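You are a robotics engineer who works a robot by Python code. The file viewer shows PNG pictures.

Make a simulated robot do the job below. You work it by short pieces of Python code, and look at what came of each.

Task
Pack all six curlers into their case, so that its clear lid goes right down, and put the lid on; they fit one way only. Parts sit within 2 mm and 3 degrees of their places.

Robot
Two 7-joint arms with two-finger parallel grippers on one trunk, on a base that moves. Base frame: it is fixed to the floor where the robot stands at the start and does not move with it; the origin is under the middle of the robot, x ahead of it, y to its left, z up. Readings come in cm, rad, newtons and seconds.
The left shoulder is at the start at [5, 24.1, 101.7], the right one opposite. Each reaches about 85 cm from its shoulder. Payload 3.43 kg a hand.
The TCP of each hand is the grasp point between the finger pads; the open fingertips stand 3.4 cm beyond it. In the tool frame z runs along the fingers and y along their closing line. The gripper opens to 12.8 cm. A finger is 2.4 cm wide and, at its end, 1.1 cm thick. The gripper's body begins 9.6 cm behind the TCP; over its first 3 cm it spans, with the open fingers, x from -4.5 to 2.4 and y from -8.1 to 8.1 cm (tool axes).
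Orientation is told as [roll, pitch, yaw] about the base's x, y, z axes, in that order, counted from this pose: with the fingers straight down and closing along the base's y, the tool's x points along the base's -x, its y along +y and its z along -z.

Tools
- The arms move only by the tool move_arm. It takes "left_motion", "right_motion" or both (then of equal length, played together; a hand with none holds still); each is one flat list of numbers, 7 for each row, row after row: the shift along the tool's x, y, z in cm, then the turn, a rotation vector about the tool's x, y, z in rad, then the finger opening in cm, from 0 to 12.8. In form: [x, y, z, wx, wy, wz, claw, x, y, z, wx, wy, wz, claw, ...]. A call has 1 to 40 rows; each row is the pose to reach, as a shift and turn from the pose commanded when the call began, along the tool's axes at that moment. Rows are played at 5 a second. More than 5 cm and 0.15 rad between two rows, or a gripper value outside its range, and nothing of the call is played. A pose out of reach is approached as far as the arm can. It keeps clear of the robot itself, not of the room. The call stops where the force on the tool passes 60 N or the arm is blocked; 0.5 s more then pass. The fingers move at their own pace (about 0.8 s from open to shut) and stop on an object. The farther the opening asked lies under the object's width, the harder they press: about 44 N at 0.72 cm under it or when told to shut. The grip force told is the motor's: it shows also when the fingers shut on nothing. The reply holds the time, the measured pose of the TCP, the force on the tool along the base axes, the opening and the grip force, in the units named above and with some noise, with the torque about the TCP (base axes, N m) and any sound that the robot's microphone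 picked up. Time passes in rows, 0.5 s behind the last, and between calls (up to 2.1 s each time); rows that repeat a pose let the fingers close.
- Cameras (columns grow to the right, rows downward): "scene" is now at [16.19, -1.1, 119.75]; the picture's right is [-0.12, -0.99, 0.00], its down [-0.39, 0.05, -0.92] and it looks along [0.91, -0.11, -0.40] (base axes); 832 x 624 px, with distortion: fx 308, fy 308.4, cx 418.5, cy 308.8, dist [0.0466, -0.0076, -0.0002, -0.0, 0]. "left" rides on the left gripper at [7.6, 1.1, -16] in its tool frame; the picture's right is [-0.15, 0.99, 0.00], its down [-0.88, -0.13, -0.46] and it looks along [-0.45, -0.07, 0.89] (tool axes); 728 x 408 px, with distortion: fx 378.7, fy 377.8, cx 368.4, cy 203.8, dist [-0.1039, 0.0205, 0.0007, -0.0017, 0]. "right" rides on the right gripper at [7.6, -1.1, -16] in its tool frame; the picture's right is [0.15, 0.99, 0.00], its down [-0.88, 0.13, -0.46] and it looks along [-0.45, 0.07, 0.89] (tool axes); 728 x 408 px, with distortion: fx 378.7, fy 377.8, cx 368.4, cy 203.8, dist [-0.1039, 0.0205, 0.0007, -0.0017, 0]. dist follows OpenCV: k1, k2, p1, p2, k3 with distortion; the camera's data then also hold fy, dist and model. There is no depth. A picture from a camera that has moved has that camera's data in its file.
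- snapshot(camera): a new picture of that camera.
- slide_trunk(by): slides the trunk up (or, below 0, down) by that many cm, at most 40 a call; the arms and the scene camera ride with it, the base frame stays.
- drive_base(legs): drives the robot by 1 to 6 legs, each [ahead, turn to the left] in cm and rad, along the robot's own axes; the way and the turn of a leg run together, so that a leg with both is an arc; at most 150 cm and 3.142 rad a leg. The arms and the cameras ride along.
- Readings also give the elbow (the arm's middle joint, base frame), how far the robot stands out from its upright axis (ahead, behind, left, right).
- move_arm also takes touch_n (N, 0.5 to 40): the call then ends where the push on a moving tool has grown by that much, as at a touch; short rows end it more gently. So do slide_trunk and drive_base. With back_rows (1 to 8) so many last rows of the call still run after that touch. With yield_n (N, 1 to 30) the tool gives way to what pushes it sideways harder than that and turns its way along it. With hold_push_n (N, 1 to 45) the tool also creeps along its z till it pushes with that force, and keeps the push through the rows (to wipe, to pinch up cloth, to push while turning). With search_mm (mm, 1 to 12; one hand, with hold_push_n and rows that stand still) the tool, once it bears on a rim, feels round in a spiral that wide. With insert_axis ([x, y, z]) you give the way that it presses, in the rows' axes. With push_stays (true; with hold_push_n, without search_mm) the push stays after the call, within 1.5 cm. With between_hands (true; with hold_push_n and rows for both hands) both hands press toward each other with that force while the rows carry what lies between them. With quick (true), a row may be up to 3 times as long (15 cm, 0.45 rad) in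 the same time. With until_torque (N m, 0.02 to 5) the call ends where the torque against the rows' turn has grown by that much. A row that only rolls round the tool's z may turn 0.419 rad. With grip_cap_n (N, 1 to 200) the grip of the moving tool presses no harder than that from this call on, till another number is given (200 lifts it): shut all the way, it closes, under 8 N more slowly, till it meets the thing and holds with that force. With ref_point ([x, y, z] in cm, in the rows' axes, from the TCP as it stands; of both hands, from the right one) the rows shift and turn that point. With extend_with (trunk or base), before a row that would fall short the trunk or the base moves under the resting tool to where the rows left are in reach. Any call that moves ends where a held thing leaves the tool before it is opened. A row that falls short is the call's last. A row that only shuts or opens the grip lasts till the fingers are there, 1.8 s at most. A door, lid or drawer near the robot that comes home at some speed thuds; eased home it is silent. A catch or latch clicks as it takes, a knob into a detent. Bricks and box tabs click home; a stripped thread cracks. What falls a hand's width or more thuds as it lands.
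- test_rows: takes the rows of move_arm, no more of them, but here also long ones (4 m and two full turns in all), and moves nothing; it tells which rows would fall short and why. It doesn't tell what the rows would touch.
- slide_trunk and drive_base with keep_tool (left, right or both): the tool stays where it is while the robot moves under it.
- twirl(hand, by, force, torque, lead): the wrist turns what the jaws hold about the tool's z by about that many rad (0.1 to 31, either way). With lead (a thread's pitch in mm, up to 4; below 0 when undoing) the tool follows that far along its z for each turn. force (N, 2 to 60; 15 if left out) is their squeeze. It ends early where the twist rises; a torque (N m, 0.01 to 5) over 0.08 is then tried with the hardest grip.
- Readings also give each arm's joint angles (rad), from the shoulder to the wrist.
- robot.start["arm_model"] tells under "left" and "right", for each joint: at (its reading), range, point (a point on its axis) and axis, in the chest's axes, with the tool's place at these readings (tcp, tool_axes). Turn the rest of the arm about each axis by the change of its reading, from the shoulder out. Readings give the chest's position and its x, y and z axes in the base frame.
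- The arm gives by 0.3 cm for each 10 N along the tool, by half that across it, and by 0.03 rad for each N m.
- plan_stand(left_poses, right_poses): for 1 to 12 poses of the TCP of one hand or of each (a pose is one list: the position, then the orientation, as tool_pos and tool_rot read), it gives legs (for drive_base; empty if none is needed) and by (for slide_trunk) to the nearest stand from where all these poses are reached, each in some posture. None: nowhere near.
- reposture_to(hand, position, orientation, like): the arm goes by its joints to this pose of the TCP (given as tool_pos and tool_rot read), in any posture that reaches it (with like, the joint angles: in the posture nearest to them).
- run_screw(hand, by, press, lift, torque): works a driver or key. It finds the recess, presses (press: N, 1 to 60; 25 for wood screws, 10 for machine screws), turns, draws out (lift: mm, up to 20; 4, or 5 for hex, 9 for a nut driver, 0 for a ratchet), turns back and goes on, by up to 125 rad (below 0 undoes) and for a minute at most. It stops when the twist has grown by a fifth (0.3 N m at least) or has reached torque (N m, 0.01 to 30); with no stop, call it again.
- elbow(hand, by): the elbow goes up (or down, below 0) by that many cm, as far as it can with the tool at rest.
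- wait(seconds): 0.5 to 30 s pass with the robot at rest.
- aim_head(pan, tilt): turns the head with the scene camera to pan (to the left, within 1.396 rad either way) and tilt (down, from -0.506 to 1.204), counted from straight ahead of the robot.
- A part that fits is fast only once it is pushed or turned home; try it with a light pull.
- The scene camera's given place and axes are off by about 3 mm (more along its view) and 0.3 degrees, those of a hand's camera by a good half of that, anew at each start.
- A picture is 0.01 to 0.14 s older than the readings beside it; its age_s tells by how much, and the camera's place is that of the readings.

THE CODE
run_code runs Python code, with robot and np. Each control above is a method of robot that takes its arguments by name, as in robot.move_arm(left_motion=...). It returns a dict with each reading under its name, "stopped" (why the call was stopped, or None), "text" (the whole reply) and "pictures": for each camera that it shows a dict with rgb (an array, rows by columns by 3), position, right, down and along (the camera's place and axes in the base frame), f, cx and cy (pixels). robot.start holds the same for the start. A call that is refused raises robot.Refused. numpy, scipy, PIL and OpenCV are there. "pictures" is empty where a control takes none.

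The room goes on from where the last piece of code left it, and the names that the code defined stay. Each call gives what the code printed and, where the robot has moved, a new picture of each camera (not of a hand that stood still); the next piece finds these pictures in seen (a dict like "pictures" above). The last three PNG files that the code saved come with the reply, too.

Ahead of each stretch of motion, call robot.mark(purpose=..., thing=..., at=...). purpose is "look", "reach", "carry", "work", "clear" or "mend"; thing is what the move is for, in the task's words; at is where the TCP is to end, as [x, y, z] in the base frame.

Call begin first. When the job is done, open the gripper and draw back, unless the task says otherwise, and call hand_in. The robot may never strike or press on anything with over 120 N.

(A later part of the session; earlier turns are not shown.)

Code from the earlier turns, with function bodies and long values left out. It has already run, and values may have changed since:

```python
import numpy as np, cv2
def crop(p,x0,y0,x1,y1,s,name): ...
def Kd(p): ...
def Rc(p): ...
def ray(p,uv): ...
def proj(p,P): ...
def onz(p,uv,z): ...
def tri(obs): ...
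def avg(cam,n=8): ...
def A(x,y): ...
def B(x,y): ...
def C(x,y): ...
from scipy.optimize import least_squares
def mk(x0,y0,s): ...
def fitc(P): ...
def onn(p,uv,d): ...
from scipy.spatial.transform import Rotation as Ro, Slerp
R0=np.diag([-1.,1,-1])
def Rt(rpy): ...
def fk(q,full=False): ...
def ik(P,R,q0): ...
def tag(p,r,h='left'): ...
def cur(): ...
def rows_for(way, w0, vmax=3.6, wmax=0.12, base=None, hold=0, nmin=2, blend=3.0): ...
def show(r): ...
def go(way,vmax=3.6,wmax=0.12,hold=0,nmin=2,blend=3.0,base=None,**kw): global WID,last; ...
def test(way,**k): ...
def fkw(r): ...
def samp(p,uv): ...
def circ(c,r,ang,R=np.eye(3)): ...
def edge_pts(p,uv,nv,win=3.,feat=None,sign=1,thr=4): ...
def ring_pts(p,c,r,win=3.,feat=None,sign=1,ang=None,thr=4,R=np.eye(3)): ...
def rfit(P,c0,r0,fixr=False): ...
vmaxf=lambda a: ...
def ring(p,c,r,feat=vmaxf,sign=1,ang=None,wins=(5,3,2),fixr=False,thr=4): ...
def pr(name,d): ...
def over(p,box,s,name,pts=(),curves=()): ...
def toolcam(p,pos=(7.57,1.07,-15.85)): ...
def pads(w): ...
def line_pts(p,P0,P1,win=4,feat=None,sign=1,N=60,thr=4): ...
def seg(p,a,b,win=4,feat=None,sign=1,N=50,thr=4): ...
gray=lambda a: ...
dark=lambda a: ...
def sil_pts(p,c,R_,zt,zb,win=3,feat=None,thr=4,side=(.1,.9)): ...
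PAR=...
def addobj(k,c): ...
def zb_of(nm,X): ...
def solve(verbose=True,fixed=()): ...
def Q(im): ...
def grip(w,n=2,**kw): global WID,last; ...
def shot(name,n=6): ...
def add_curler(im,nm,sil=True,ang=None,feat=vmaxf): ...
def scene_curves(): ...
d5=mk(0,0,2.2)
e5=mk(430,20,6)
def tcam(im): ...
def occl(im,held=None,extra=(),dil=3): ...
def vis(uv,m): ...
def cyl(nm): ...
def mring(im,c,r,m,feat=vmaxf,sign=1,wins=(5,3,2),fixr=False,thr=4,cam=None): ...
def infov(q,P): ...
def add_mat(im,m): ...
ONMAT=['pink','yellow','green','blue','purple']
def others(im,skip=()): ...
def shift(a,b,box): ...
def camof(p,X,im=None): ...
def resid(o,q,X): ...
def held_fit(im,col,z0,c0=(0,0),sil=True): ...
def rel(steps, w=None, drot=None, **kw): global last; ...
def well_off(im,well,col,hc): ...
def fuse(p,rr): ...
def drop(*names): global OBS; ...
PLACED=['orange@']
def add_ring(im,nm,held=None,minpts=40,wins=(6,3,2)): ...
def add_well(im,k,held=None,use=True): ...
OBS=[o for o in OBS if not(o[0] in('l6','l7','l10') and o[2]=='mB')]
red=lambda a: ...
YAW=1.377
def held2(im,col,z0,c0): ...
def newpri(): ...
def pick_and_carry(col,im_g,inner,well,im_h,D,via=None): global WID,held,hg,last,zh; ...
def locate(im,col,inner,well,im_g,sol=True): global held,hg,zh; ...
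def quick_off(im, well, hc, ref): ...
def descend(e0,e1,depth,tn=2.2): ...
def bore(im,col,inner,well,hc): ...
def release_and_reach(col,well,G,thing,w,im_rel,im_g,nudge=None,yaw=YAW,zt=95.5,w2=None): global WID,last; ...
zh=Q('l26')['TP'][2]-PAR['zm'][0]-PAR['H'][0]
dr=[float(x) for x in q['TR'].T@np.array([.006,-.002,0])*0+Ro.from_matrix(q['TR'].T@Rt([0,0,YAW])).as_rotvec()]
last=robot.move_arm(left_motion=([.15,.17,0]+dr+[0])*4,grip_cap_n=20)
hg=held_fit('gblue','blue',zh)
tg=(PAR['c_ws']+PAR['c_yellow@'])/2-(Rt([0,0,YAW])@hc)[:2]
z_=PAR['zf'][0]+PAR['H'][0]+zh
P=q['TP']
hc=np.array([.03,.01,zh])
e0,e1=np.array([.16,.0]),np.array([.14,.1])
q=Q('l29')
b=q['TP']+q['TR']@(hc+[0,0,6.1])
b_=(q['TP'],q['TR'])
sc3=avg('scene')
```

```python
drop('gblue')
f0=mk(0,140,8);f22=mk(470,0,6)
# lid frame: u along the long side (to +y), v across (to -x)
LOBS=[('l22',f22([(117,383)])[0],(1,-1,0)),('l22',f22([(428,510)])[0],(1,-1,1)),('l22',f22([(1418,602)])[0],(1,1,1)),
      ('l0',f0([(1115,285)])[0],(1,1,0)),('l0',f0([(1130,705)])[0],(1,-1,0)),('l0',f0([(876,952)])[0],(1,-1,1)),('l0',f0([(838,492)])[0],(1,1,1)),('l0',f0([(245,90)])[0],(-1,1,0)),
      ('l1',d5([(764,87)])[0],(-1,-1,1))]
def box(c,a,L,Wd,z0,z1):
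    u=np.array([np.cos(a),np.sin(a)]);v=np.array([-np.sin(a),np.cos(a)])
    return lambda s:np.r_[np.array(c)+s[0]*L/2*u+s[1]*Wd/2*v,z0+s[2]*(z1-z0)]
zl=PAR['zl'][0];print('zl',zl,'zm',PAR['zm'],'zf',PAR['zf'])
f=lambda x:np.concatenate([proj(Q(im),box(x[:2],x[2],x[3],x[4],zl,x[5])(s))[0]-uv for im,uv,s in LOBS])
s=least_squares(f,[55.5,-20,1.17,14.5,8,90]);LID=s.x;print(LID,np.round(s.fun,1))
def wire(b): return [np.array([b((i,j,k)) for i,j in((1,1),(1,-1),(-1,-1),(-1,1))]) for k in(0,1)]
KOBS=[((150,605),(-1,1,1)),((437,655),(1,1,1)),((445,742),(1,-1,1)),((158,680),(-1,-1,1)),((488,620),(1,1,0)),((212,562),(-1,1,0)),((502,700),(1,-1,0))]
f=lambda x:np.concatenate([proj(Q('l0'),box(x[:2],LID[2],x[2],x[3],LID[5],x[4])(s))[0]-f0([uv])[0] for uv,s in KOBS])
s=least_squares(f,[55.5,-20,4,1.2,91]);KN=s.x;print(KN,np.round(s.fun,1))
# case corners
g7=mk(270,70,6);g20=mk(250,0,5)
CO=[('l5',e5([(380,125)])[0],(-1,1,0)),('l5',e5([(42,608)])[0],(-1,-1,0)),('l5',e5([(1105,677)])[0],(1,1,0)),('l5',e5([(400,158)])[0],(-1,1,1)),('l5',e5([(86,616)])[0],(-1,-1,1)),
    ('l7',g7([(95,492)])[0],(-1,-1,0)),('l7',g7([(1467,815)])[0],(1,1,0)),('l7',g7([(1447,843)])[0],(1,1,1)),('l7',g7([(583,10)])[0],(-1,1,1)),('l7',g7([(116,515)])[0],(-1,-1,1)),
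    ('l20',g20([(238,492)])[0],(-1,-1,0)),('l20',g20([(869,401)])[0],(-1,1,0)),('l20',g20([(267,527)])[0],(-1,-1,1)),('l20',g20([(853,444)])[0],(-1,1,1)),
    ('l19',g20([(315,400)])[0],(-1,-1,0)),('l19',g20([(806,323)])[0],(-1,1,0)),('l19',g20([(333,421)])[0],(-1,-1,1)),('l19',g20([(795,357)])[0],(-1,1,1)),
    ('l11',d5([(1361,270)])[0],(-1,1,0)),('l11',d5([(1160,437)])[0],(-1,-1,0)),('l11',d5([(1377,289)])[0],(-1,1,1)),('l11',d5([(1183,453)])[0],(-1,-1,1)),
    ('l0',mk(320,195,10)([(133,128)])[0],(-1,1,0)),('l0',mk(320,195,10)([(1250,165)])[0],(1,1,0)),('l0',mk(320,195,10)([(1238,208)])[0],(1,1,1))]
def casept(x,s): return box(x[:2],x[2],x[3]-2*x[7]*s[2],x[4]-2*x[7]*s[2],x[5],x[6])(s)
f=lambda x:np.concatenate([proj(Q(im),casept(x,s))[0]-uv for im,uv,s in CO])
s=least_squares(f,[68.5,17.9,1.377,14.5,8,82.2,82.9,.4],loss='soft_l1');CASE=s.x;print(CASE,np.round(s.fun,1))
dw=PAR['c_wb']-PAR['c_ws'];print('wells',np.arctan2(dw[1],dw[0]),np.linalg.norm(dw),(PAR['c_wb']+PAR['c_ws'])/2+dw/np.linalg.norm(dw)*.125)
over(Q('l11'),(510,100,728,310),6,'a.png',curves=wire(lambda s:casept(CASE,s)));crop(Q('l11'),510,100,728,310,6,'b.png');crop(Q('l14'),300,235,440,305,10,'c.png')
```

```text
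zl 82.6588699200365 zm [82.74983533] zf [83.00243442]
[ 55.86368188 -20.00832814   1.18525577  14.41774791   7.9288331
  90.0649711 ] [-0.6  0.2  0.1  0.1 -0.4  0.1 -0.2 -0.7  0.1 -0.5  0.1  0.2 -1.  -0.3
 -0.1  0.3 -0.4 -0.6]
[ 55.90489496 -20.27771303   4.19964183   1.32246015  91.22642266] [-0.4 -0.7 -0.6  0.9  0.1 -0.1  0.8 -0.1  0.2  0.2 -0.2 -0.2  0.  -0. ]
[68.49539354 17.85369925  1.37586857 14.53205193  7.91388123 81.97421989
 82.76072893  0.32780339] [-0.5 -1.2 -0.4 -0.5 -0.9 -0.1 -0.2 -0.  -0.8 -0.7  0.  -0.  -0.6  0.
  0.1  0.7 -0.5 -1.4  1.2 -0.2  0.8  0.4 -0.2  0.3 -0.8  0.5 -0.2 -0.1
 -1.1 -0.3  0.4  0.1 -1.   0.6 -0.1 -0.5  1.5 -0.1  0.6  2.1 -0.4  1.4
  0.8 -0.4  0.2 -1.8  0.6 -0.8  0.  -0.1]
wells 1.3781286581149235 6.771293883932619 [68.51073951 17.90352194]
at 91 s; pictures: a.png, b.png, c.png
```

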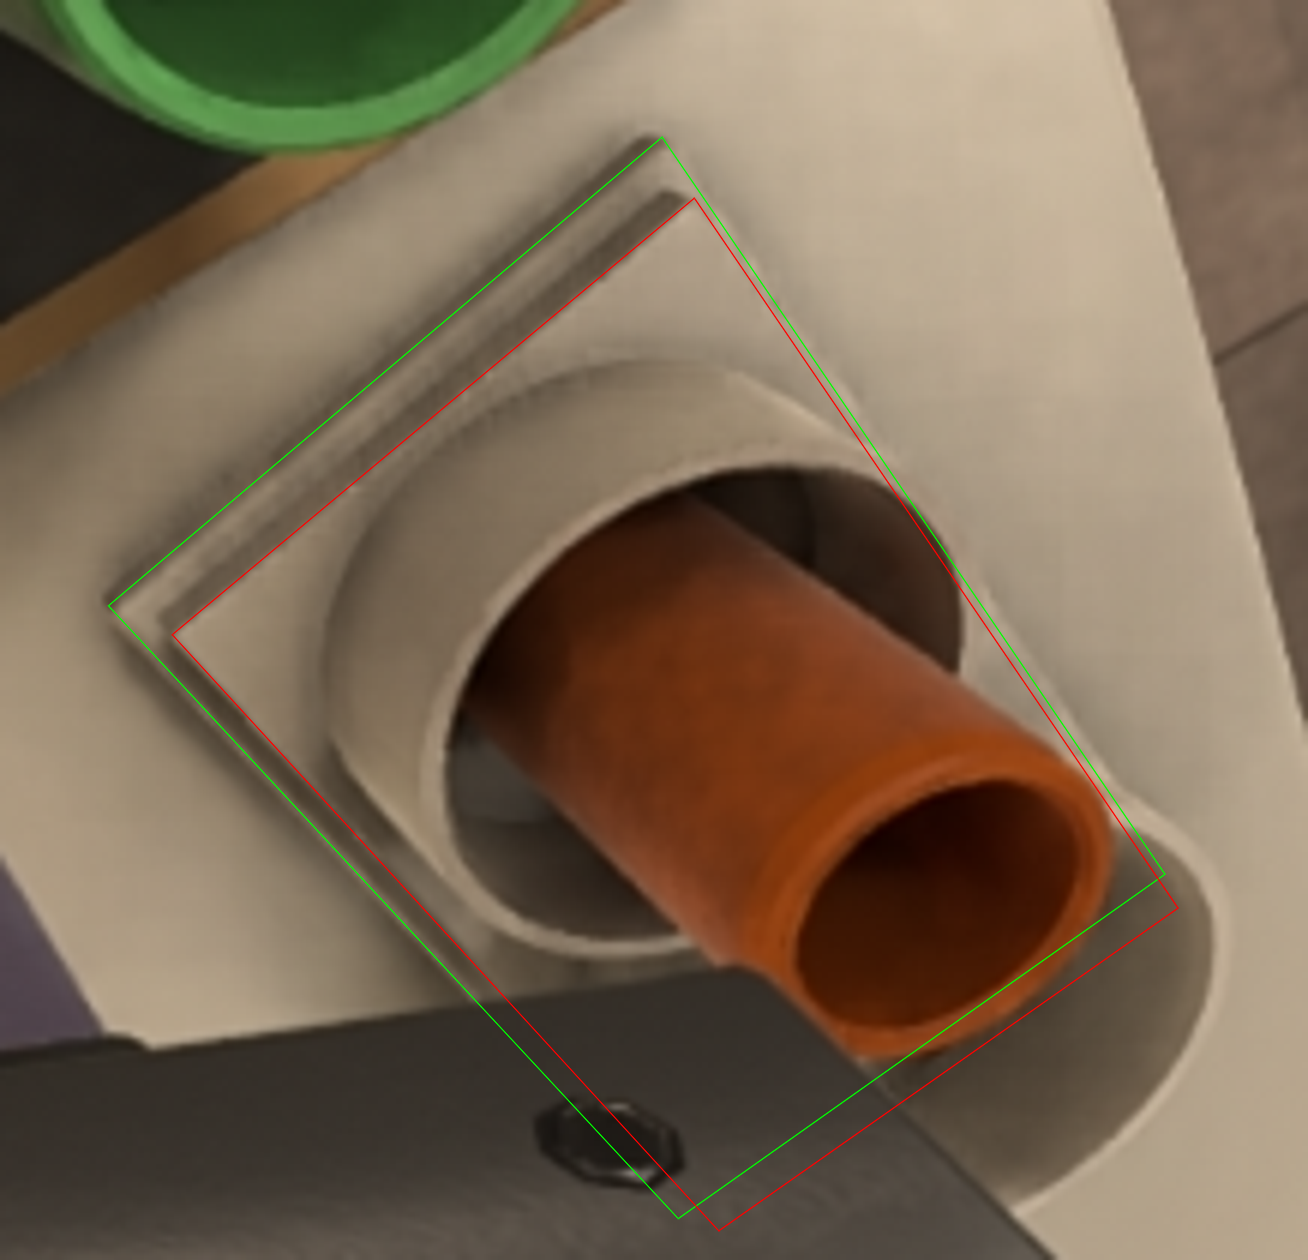

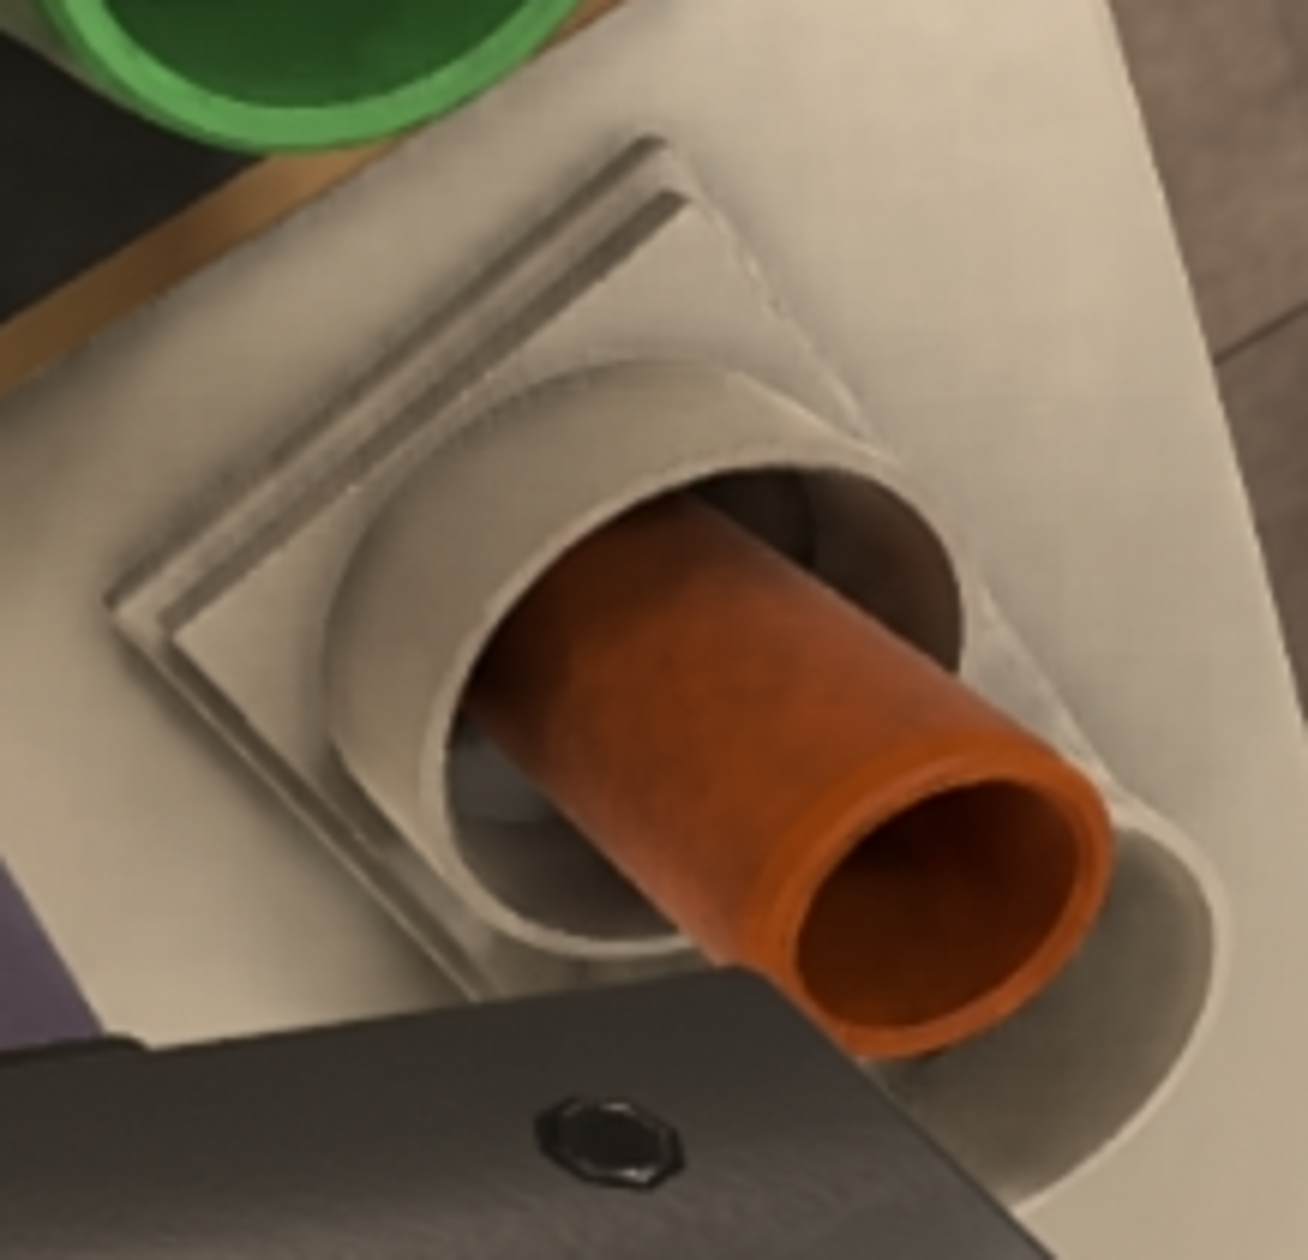

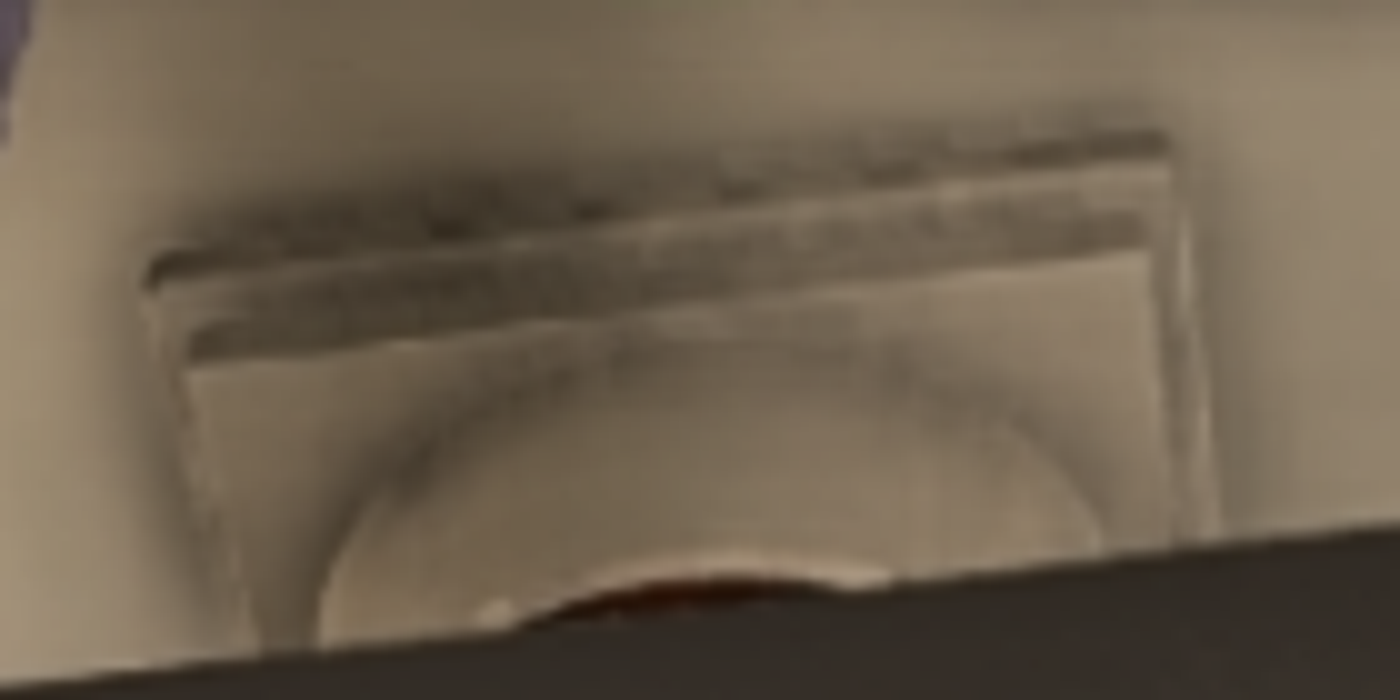

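```python
P=b_[0];robot.mark(purpose='clear',thing='blue curler',at=[P[0],P[1],96])
d=[float(x) for x in Rt(last['left_tool_rot']).T@np.r_[.06,-.03,0]]
last=robot.move_arm(left_motion=d+[0,0,0,0]+d+[0,0,0,7.0],grip_cap_n=20);WID=7.0;show(last)
q=shot('l30');addobj('blue@',PAR['c_ws']);PLACED.append('blue@');assert last['left_width']>6.7
G=[LID[0],LID[1],93.65];robot.mark(purpose='reach',thing='clear lid',at=G);P=q['TP']
go([([P[0],P[1],95.8],YAW,7.0),([G[0]+.8,G[1]+2.5,97.8],LID[2],3.6),([G[0],G[1],95.6],LID[2],3.6)],vmax=2.8,base=(P,q['TR']),blend=1.8)
q=shot('l31');print(q['TP'],G)
for k in ('orange@','yellow@','blue@'): add_ring('l30',k,wins=(3,2,2))
add_mat('l30',occl('l30',None,others('l30')))
lb=box(LID[:2],*LID[2:5],zl,LID[5]);add_mat('l31',occl('l31',None,[np.vstack(wire(lb))]));newpri();solve(False)
for k,w in(('orange@','ws'),('yellow@','ws'),('blue@','ws'),('pink@','wb'),('green@','wb'),('purple@','wb')):print(k,PAR['c_'+k]-PAR['c_'+w])
over(Q('l30'),(220,40,540,300),5,'a.png',[o[3] for o in OBS if o[0]=='l30'])
q=Q('l31');over(q,(220,0,540,310),4.5,'b.png',curves=wire(lb)+wire(box(LID[:2],LID[2],4.,1.3,LID[5],91.3)));crop(q,220,0,540,310,4.5,'c.png')
```

```text
stop: None | t 92.0 pos [67.92, 14.38, 90.07] rot [0.002, -0.001, 1.378] F [0.1, 0.4, -0.2] T [-0.02, 0.02, 0.0] w 6.98 g 0.0 q [1.257, 2.176, -1.33, 2.142, -1.431, 1.461, -0.949] chest [15.28, -6.72, 111.31] {}
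stop: None | t 96.1 pos [56.0, -20.02, 95.71] rot [-0.002, -0.002, 1.185] F [0.2, -0.9, 0.0] T [0.0, -0.01, 0.02] w 3.59 g 0.0 q [1.553, 0.923, -1.267, 2.121, -1.428, 1.824, 0.094] chest [15.29, -6.71, 111.24] {}
[ 56.00700531 -20.01907776  95.73513823] [np.float64(55.86368188213452), np.float64(-20.008328136440092), 93.65]
orange@ {'c': array([67.819, 14.42 , 89.108]), 'r': 1.391, 'e': 0.006, 'n': 120}
yellow@ {'c': array([67.856, 14.39 , 89.108]), 'r': 1.897, 'e': 0.006, 'n': 120}
blue@ {'c': array([67.881, 14.37 , 89.108]), 'r': 2.405, 'e': 0.006, 'n': 120}
mL 49 0.15
mR 37 0.65
mF 21 -0.34
mB 31 -0.3
cost 279.8
orange@ [-0.04202046 -0.05446288]
yellow@ [-0.0103315  -0.07952432]
blue@ [ 0.01750219 -0.10191251]
pink@ [-0.05657096 -0.05333607]
green@ [ 0.02118735 -0.02856615]
purple@ [ 0.00239046 -0.01800663]
at 96 s; pictures: scene, left, a.png, b.png, c.png
```

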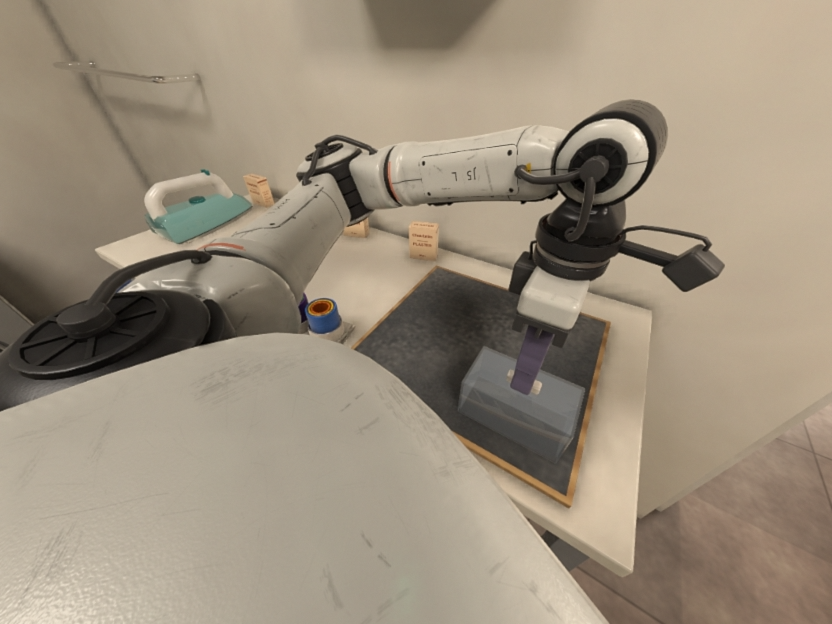

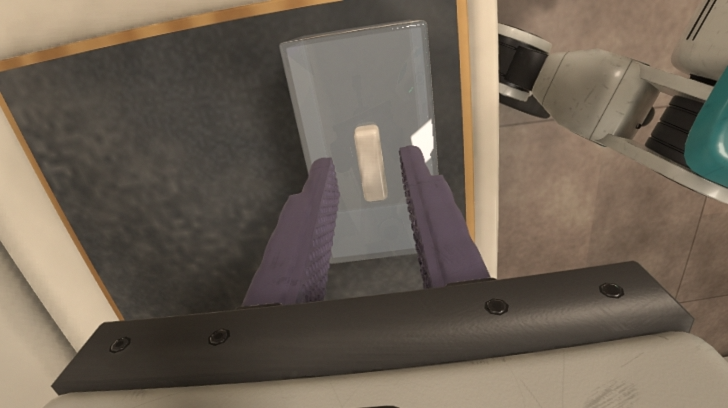

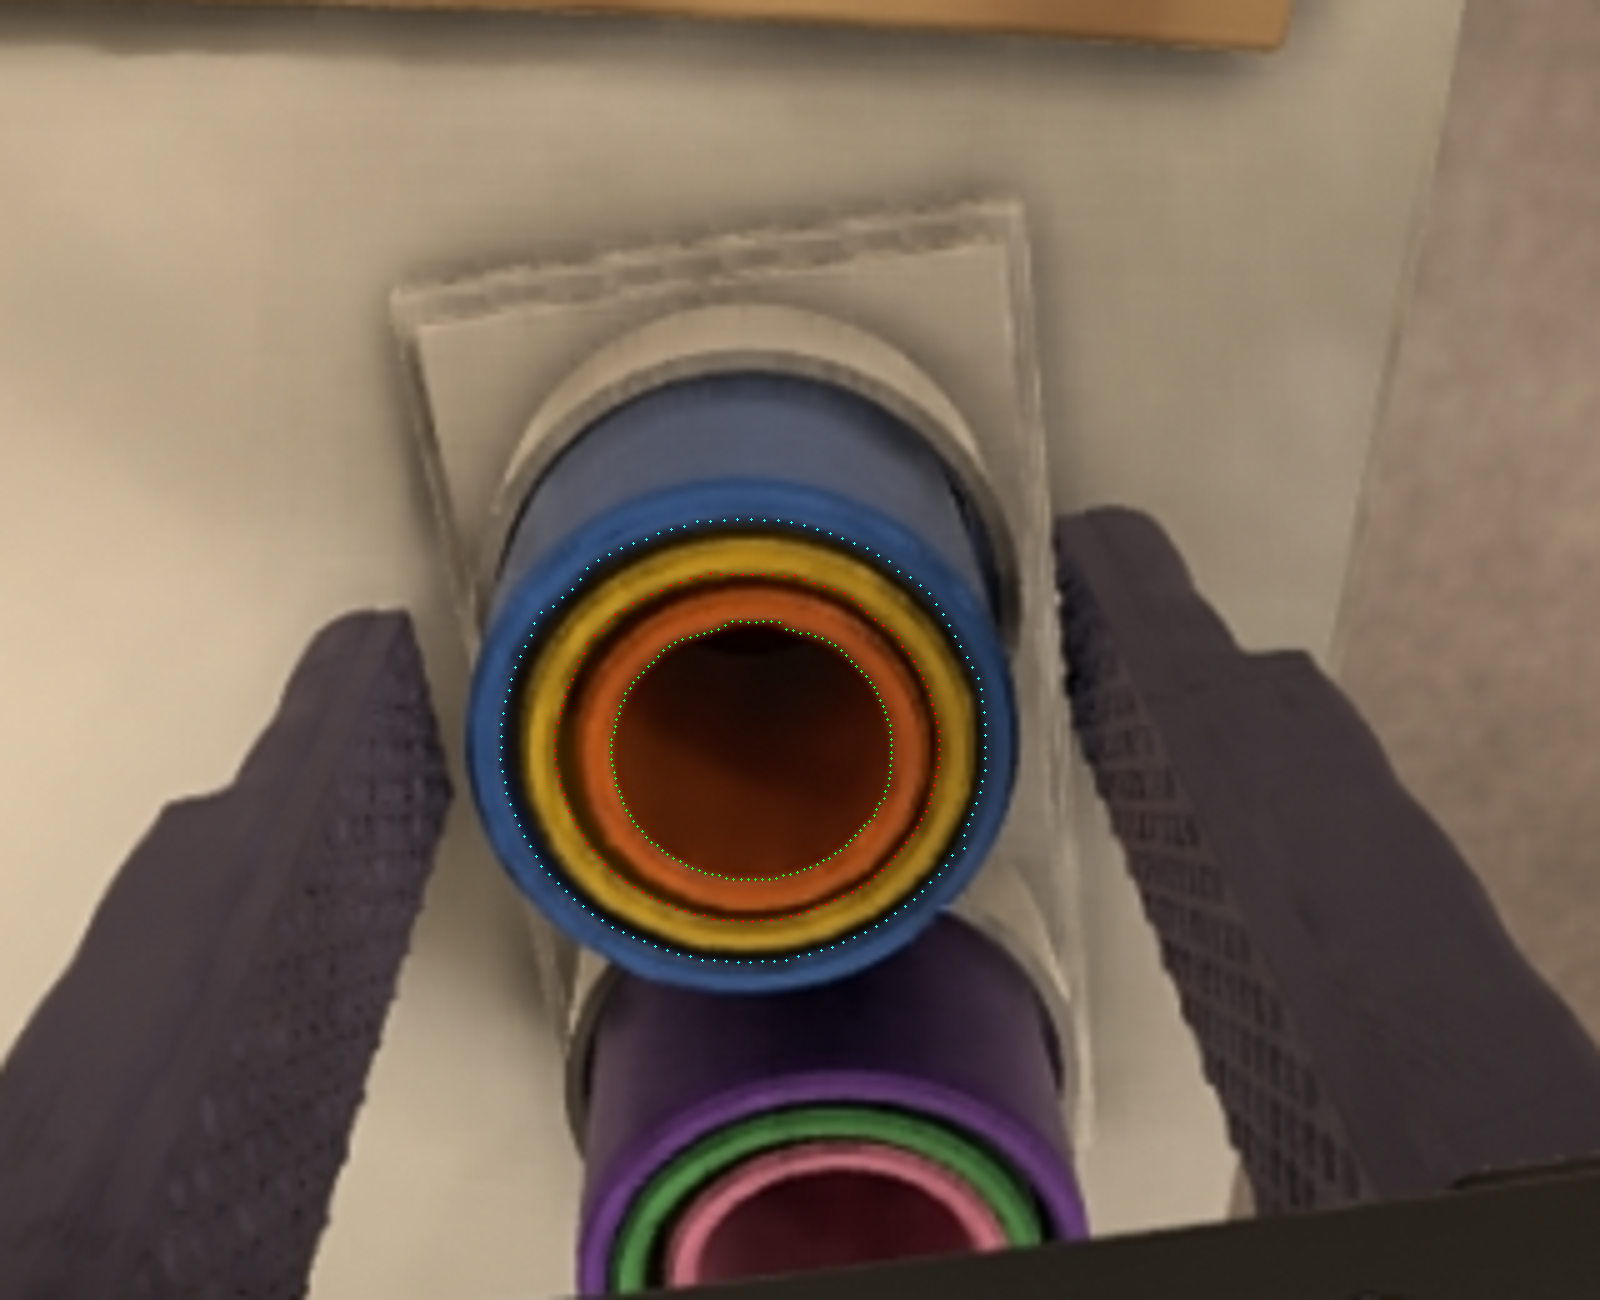

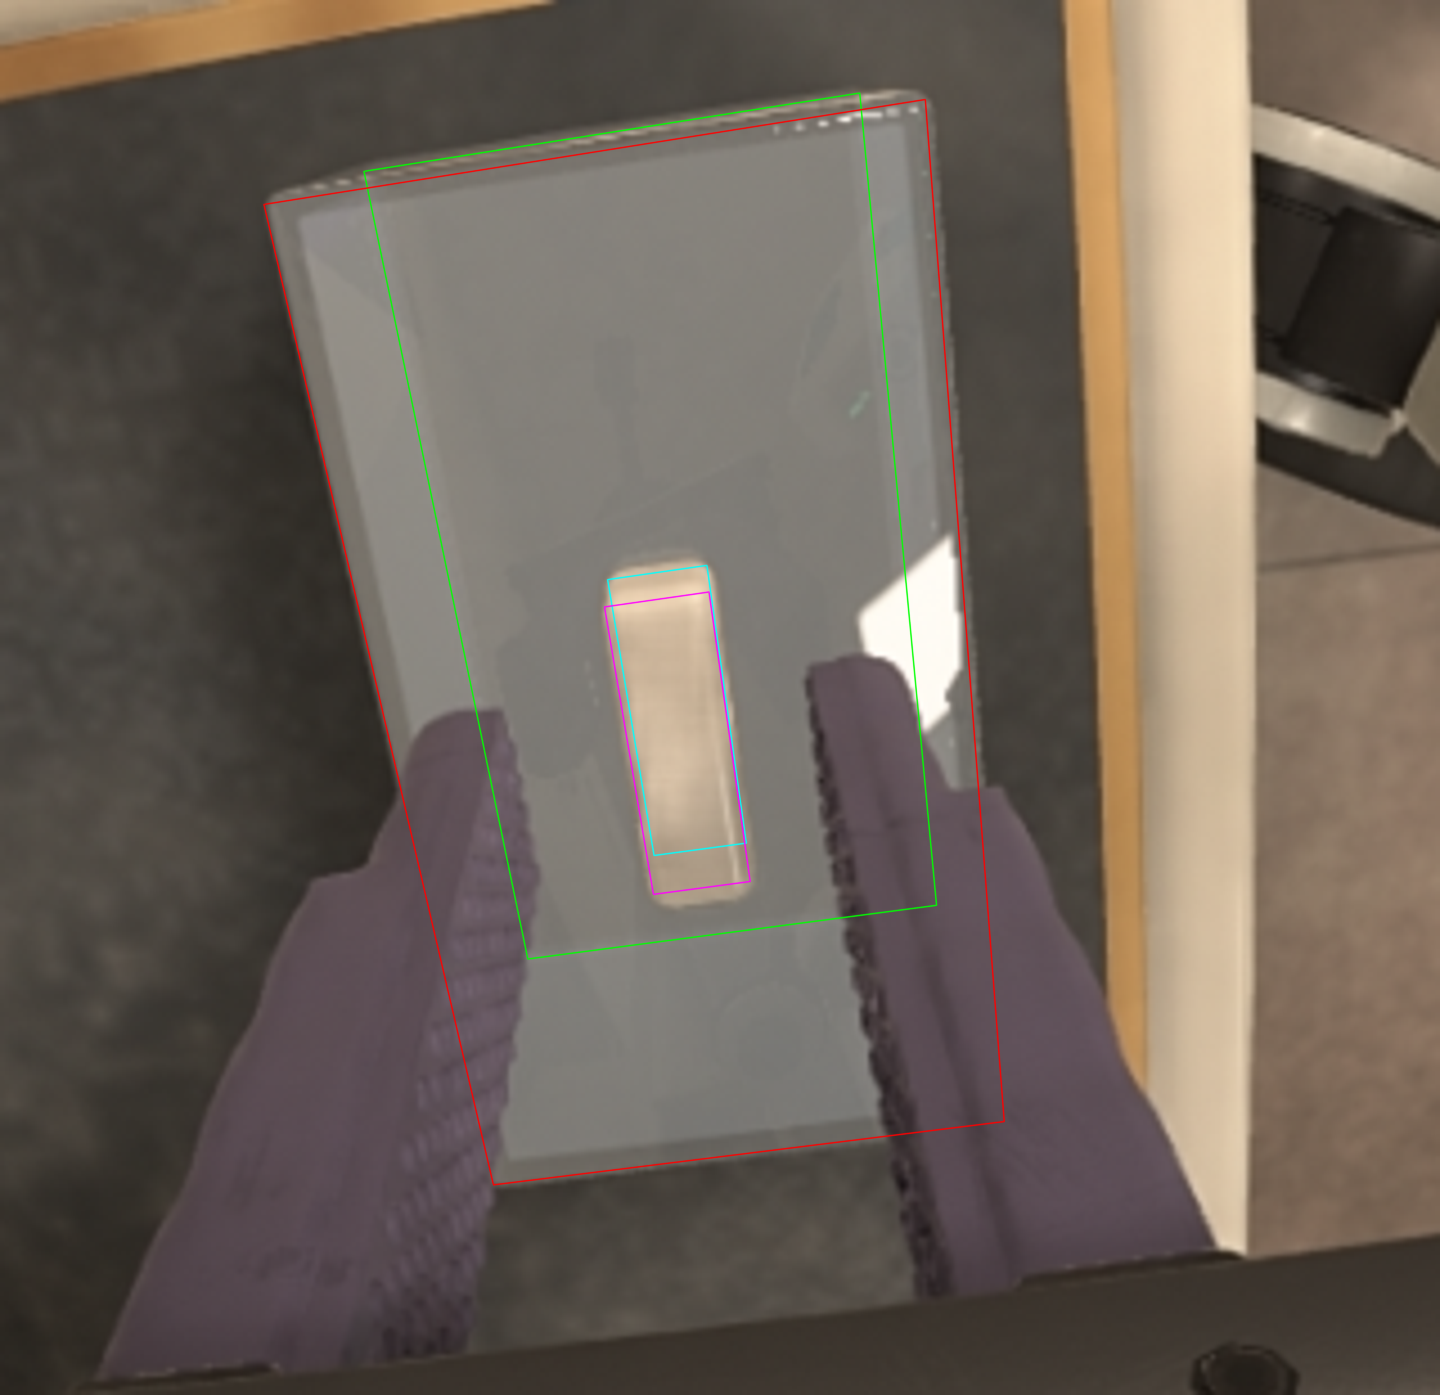

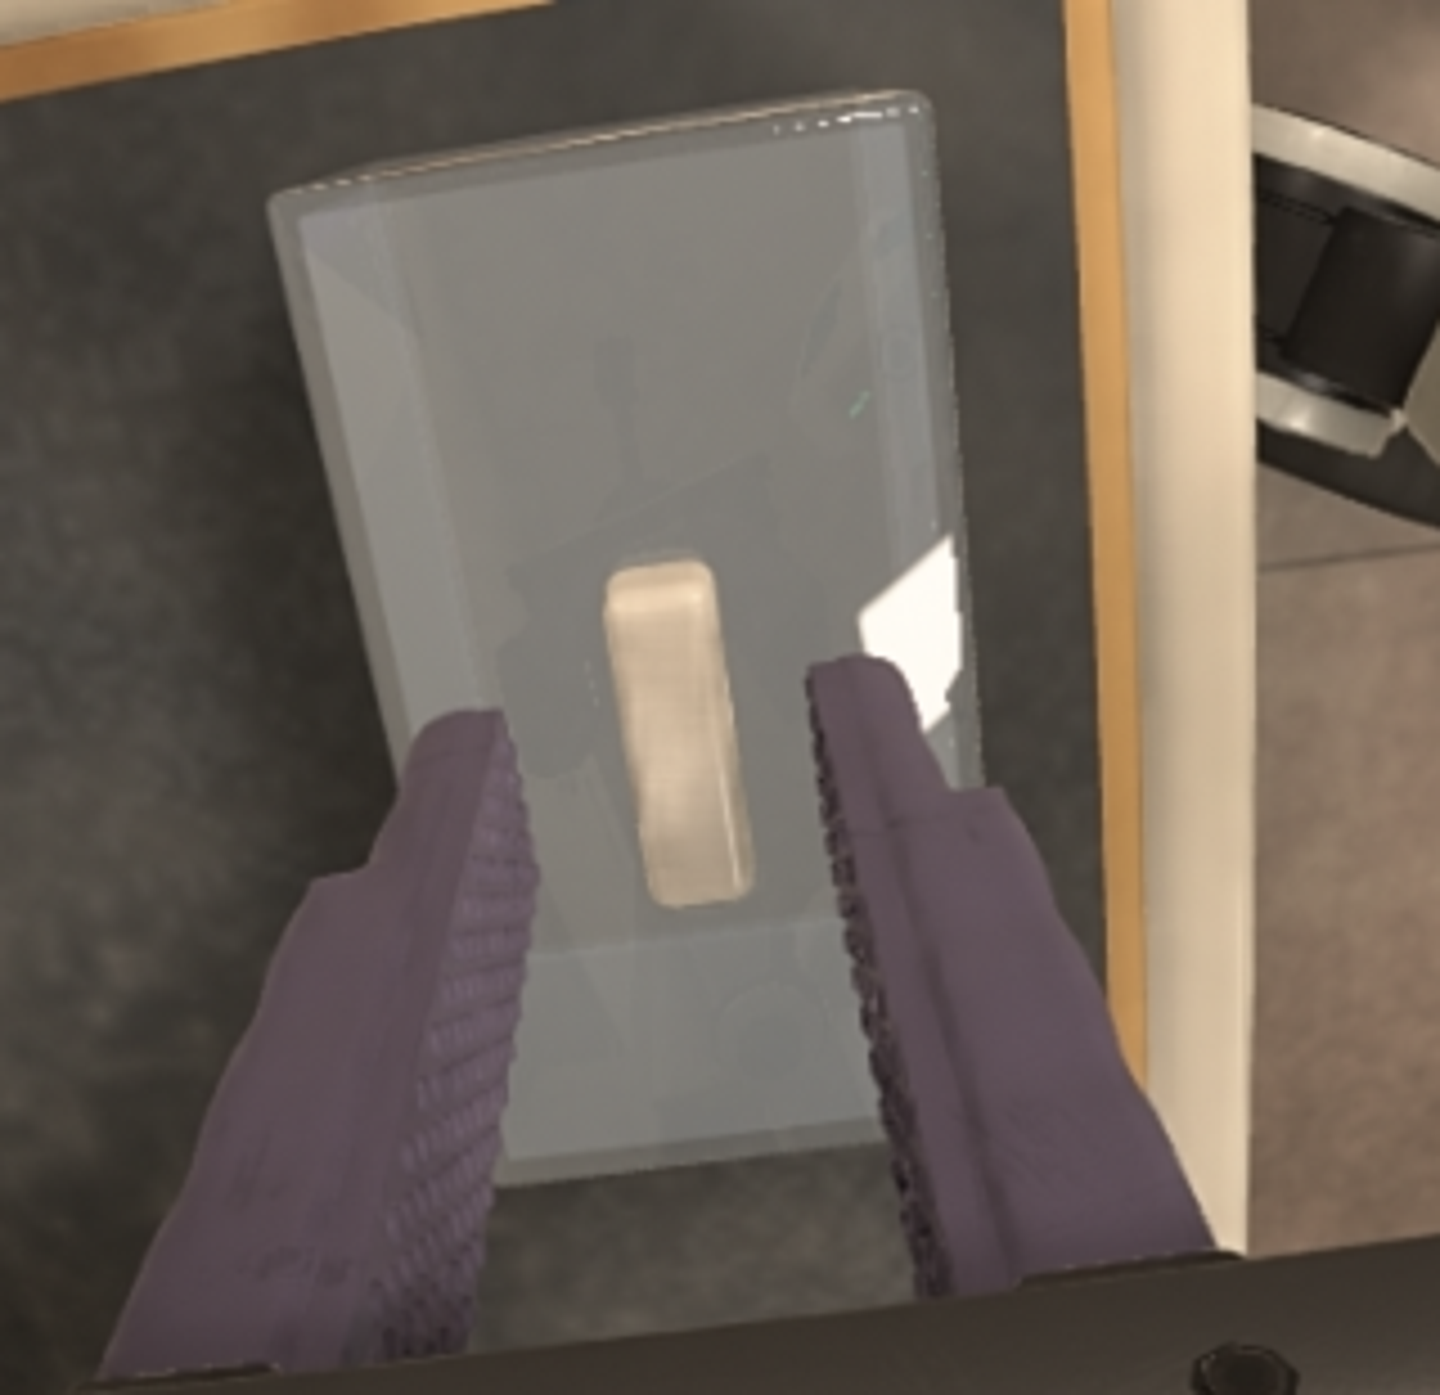

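```python
tc=tcam('l0')
for z in(3.0,3.2,3.4,3.6):
    P=onz(tc,d5([(552,374),(576,450),(1064,300),(1066,385)]),z);print(z,np.round(P[:,:2].ravel(),2),P[2,1]-P[0,1],P[3,1]-P[1,1])
print(PAR['mp'],PAR['mr'],PAR['zl'])
def lid_edges(cam,b,m,win=3):
    E={}
    for nm,s0,s1 in(('L',(-.95,-1,1),(.9,-1,1)),('R',(-.95,1,1),(.9,1,1)),('F',(1,-.9,1),(1,.9,1)),('N',(-1,-.8,0),(-1,.8,0))):
        E[nm]=vis(line_pts(cam,b(s0),b(s1),win,None,1,50,3),m)
    return E
q=Q('l31');E31=lid_edges(q,lb,occl('l31',dil=5))
def lid_res(cam,E,c,a,L,Wd,z0,z1):
    u=np.array([np.cos(a),np.sin(a)]);v=np.array([-np.sin(a),np.cos(a)]);g=lambda k,z:onz(cam,E[k],z)[:,:2]-c
    return np.r_[g('L',z1)@v+Wd/2,g('R',z1)@v-Wd/2,g('F',z1)@u-L/2,g('N',z0)@u+L/2]
f=lambda x:np.r_[np.concatenate([proj(Q(im),box(x[:2],x[2],x[3],x[4],zl,x[5])(s))[0]-uv for im,uv,s in LOBS]),15*lid_res(q,E31,x[:2],*x[2:5],zl,x[5])]
s=least_squares(f,LID,loss='soft_l1',f_scale=.5);LID=s.x;print(LID,np.round(s.fun[:18],1),np.median(np.abs(s.fun[18:])),q['TP'],Ro.from_matrix(q['TR']@R0).as_euler('xyz'))
over(q,(220,0,540,310),4.5,'b.png',list(E31.values()))
```

```text
3.0 [ 1.32 -6.22 -0.81 -6.2   1.36  6.3  -0.85  6.32] 12.520321524488867 12.512307486683452
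3.2 [ 1.25 -6.29 -0.9  -6.27  1.29  6.36 -0.94  6.37] 12.652333180696072 12.644234644549178
3.4 [ 1.18 -6.37 -0.99 -6.35  1.23  6.41 -1.03  6.42] 12.784344836903273 12.7761618024149
3.6 [ 1.11 -6.45 -1.09 -6.43  1.16  6.47 -1.13  6.48] 12.916356493110476 12.908088960280624
[ 0.3071742   0.06077262 -0.09850912] [-0.00260062  0.00185217  0.00018651] [82.6648019]
[ 55.85622068 -19.99319452   1.18016077  14.42985672   7.93612412
  90.13897966] [-1.2  0.1 -0.   0.2  0.1  1.2  0.1 -0.5  0.1 -0.3 -0.3  0.8 -1.1  0.2
 -0.1  0.  -0.8 -0.7] 0.1777648384970032 [ 56.00812143 -20.07257024  95.74236218] [-1.57848185e-03 -2.15462829e-04  1.18588788e+00]
at 96 s; pictures: b.png
```

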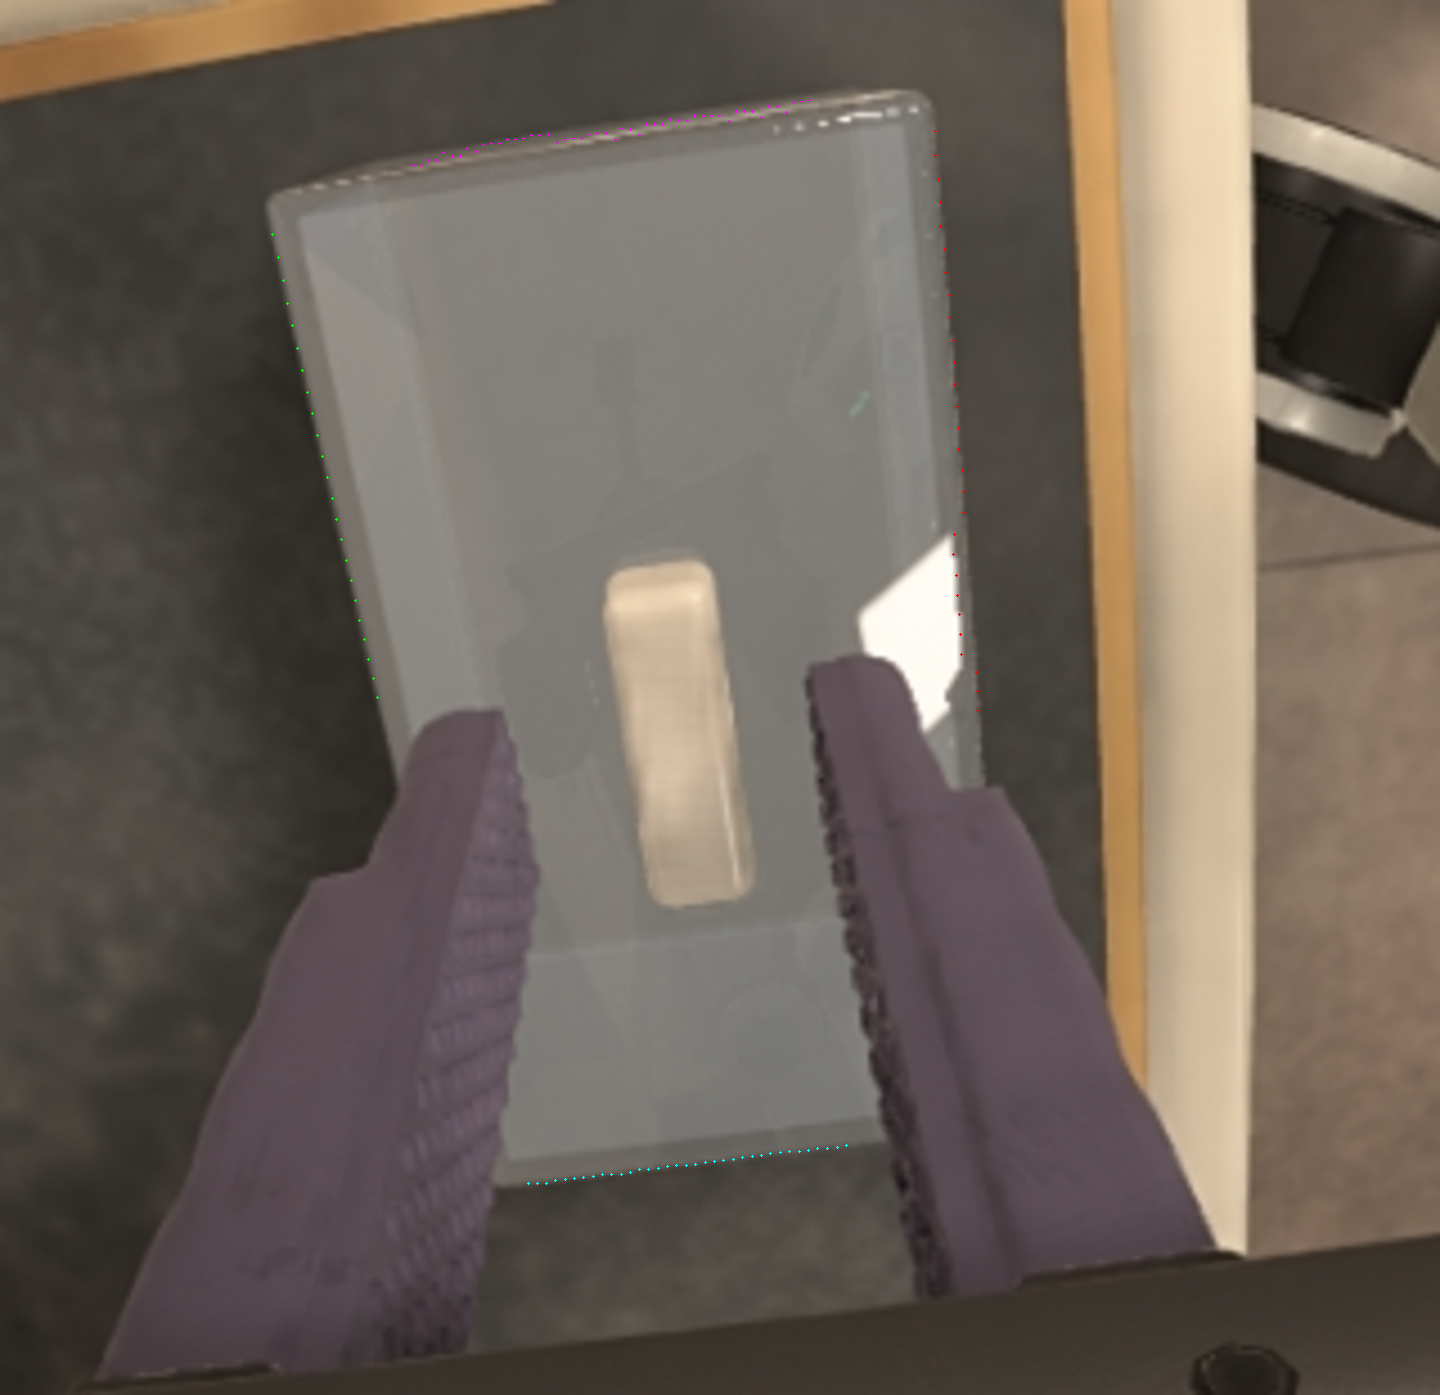

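```python
G=np.r_[LID[:2]-(Rt([0,0,LID[2]])@[.1,.03,0])[:2],93.72];print(G)
go([(G,LID[2],2.6)],vmax=.9,base=(q['TP'],q['TR']),touch_n=4)
q=shot('l32');print(q['TP'],Ro.from_matrix(q['TR']@R0).as_euler('xyz'))
assert last['stopped'] is None and np.linalg.norm(q['TP']-G)<.25
last=robot.move_arm(left_motion=[0,0,0,0,0,0,0]*2,grip_cap_n=35);WID=0;show(last)
q=shot('l33');print(q['TP'],Ro.from_matrix(q['TR']@R0).as_euler('xyz'))
lb=box(LID[:2],*LID[2:5],zl,LID[5])
for im in('l32','l33'): add_mat(im,occl(im,None,[np.vstack(wire(lb))]))
newpri();solve(False)
for im in('l31','l32','l33'):
    q=Q(im);E=lid_edges(q,lb,occl(im,dil=5))
    s=least_squares(lambda x:15*lid_res(q,E,x[:2],x[2],LID[3],LID[4],zl+x[3],LID[5]+x[3]),[*LID[:3],0],loss='soft_l1',f_scale=.5);print(im,s.x,np.median(np.abs(s.fun)),q['TP'])
over(q,(220,0,540,310),4.5,'b.png',list(E.values()))
```

```text
[ 55.92203831 -19.91215108  93.72      ]
stop: stopped in row 5 (left hand): the force on the tool changed by as much as was asked; the commanded pose now lies on the row's line, as far along as the tool got | t 97.9 pos [55.84, -19.96, 93.88] rot [-0.002, -0.002, 1.185] F [0.8, -0.3, 0.5] T [-0.03, -0.02, 0.0] w 2.68 g 0.0 q [1.515, 0.937, -1.285, 2.147, -1.468, 1.792, 0.094] chest [15.28, -6.71, 111.23] {}
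[ 55.84928577 -19.89987325  93.86149383] [-3.20795895e-03 -8.69974965e-04  1.18557574e+00]
Traceback (most recent call last):
  File "code55", line 5, in <module>
    assert last['stopped'] is None and np.linalg.norm(q['TP']-G)<.25
           ^^^^^^^^^^^^^^^^^^^^^^^^^^^^^^^^^^^^^^^^^^^^^^^^^^^^^^^^^
AssertionError
at 98 s; pictures: scene, left
```

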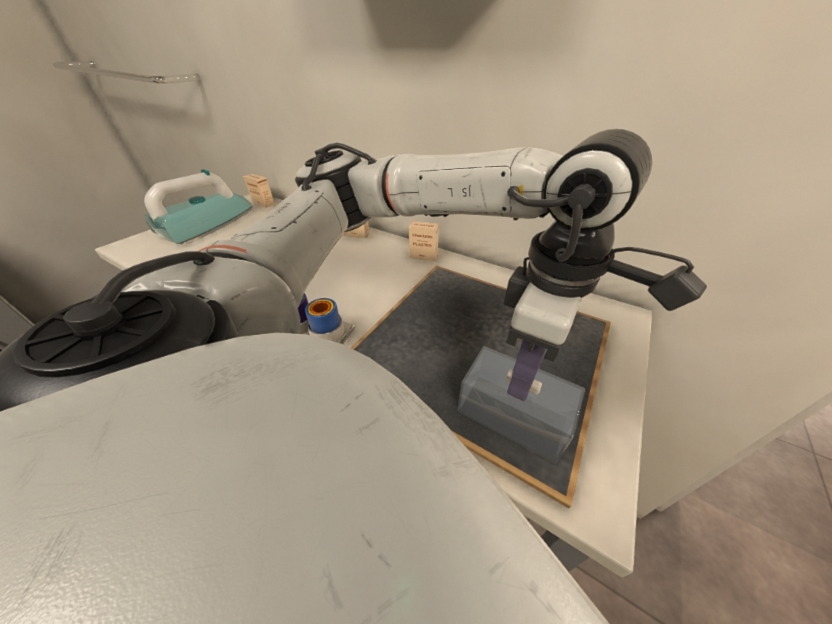

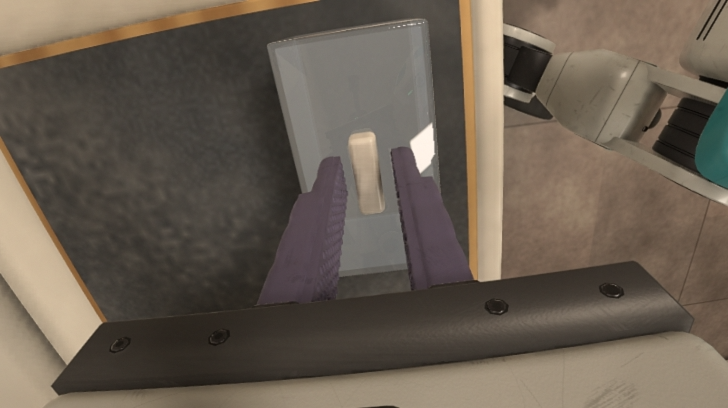

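```python
last=robot.move_arm(left_motion=[0,-.05,-.05,0,0,0,0]*6,grip_cap_n=35);WID=0;show(last)
q=shot('l33');print(q['TP'],Ro.from_matrix(q['TR']@R0).as_euler('xyz'))
lb=box(LID[:2],*LID[2:5],zl,LID[5])
for im in('l32','l33'): add_mat(im,occl(im,None,[np.vstack(wire(lb))]))
newpri();solve(False)
for im in('l31','l32','l33'):
    q=Q(im);E=lid_edges(q,lb,occl(im,dil=5))
    s=least_squares(lambda x:15*lid_res(q,E,x[:2],x[2],LID[3],LID[4],zl+x[3],LID[5]+x[3]),[*LID[:3],0],loss='soft_l1',f_scale=.5);print(im,s.x,np.median(np.abs(s.fun)),q['TP'])
over(q,(220,0,540,310),4.5,'b.png',list(E.values()))
```

```text
stop: None | t 99.9 pos [55.83, -19.96, 93.89] rot [-0.001, -0.002, 1.179] F [-0.5, 0.3, 0.1] T [0.0, 0.0, 0.02] w 1.28 g 29.4 q [1.515, 0.937, -1.285, 2.147, -1.468, 1.792, 0.089] chest [15.28, -6.72, 111.24] {'left_mean force': [-0.13, 0.09, -0.19], 'right_mean force': [-0.09, 0.11, 0.0]}
[ 55.83637076 -19.99140286  93.88109235] [-0.0013736  -0.00153992  1.1790005 ]
mR 35 -0.29
mF 25 0.28
mB 26 -0.48
mR 36 -0.93
mF 30 0.32
mB 27 -0.63
cost 282.9
l31 [ 5.58632801e+01 -2.00264423e+01  1.17737184e+00  1.71099910e-02] 0.22499755111335507 [ 56.0079615  -20.09560965  95.73039582]
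l32 [ 5.58311527e+01 -2.00361623e+01  1.17775872e+00  4.01211414e-03] 0.1922177881296161 [ 55.83841641 -19.89630242  93.90458864]
l33 [ 5.57774527e+01 -2.00255713e+01  1.17706769e+00  3.49058128e-02] 0.1673951952789965 [ 55.84710892 -19.9274928   93.93771057]
at 100 s; pictures: scene, left, b.png
```

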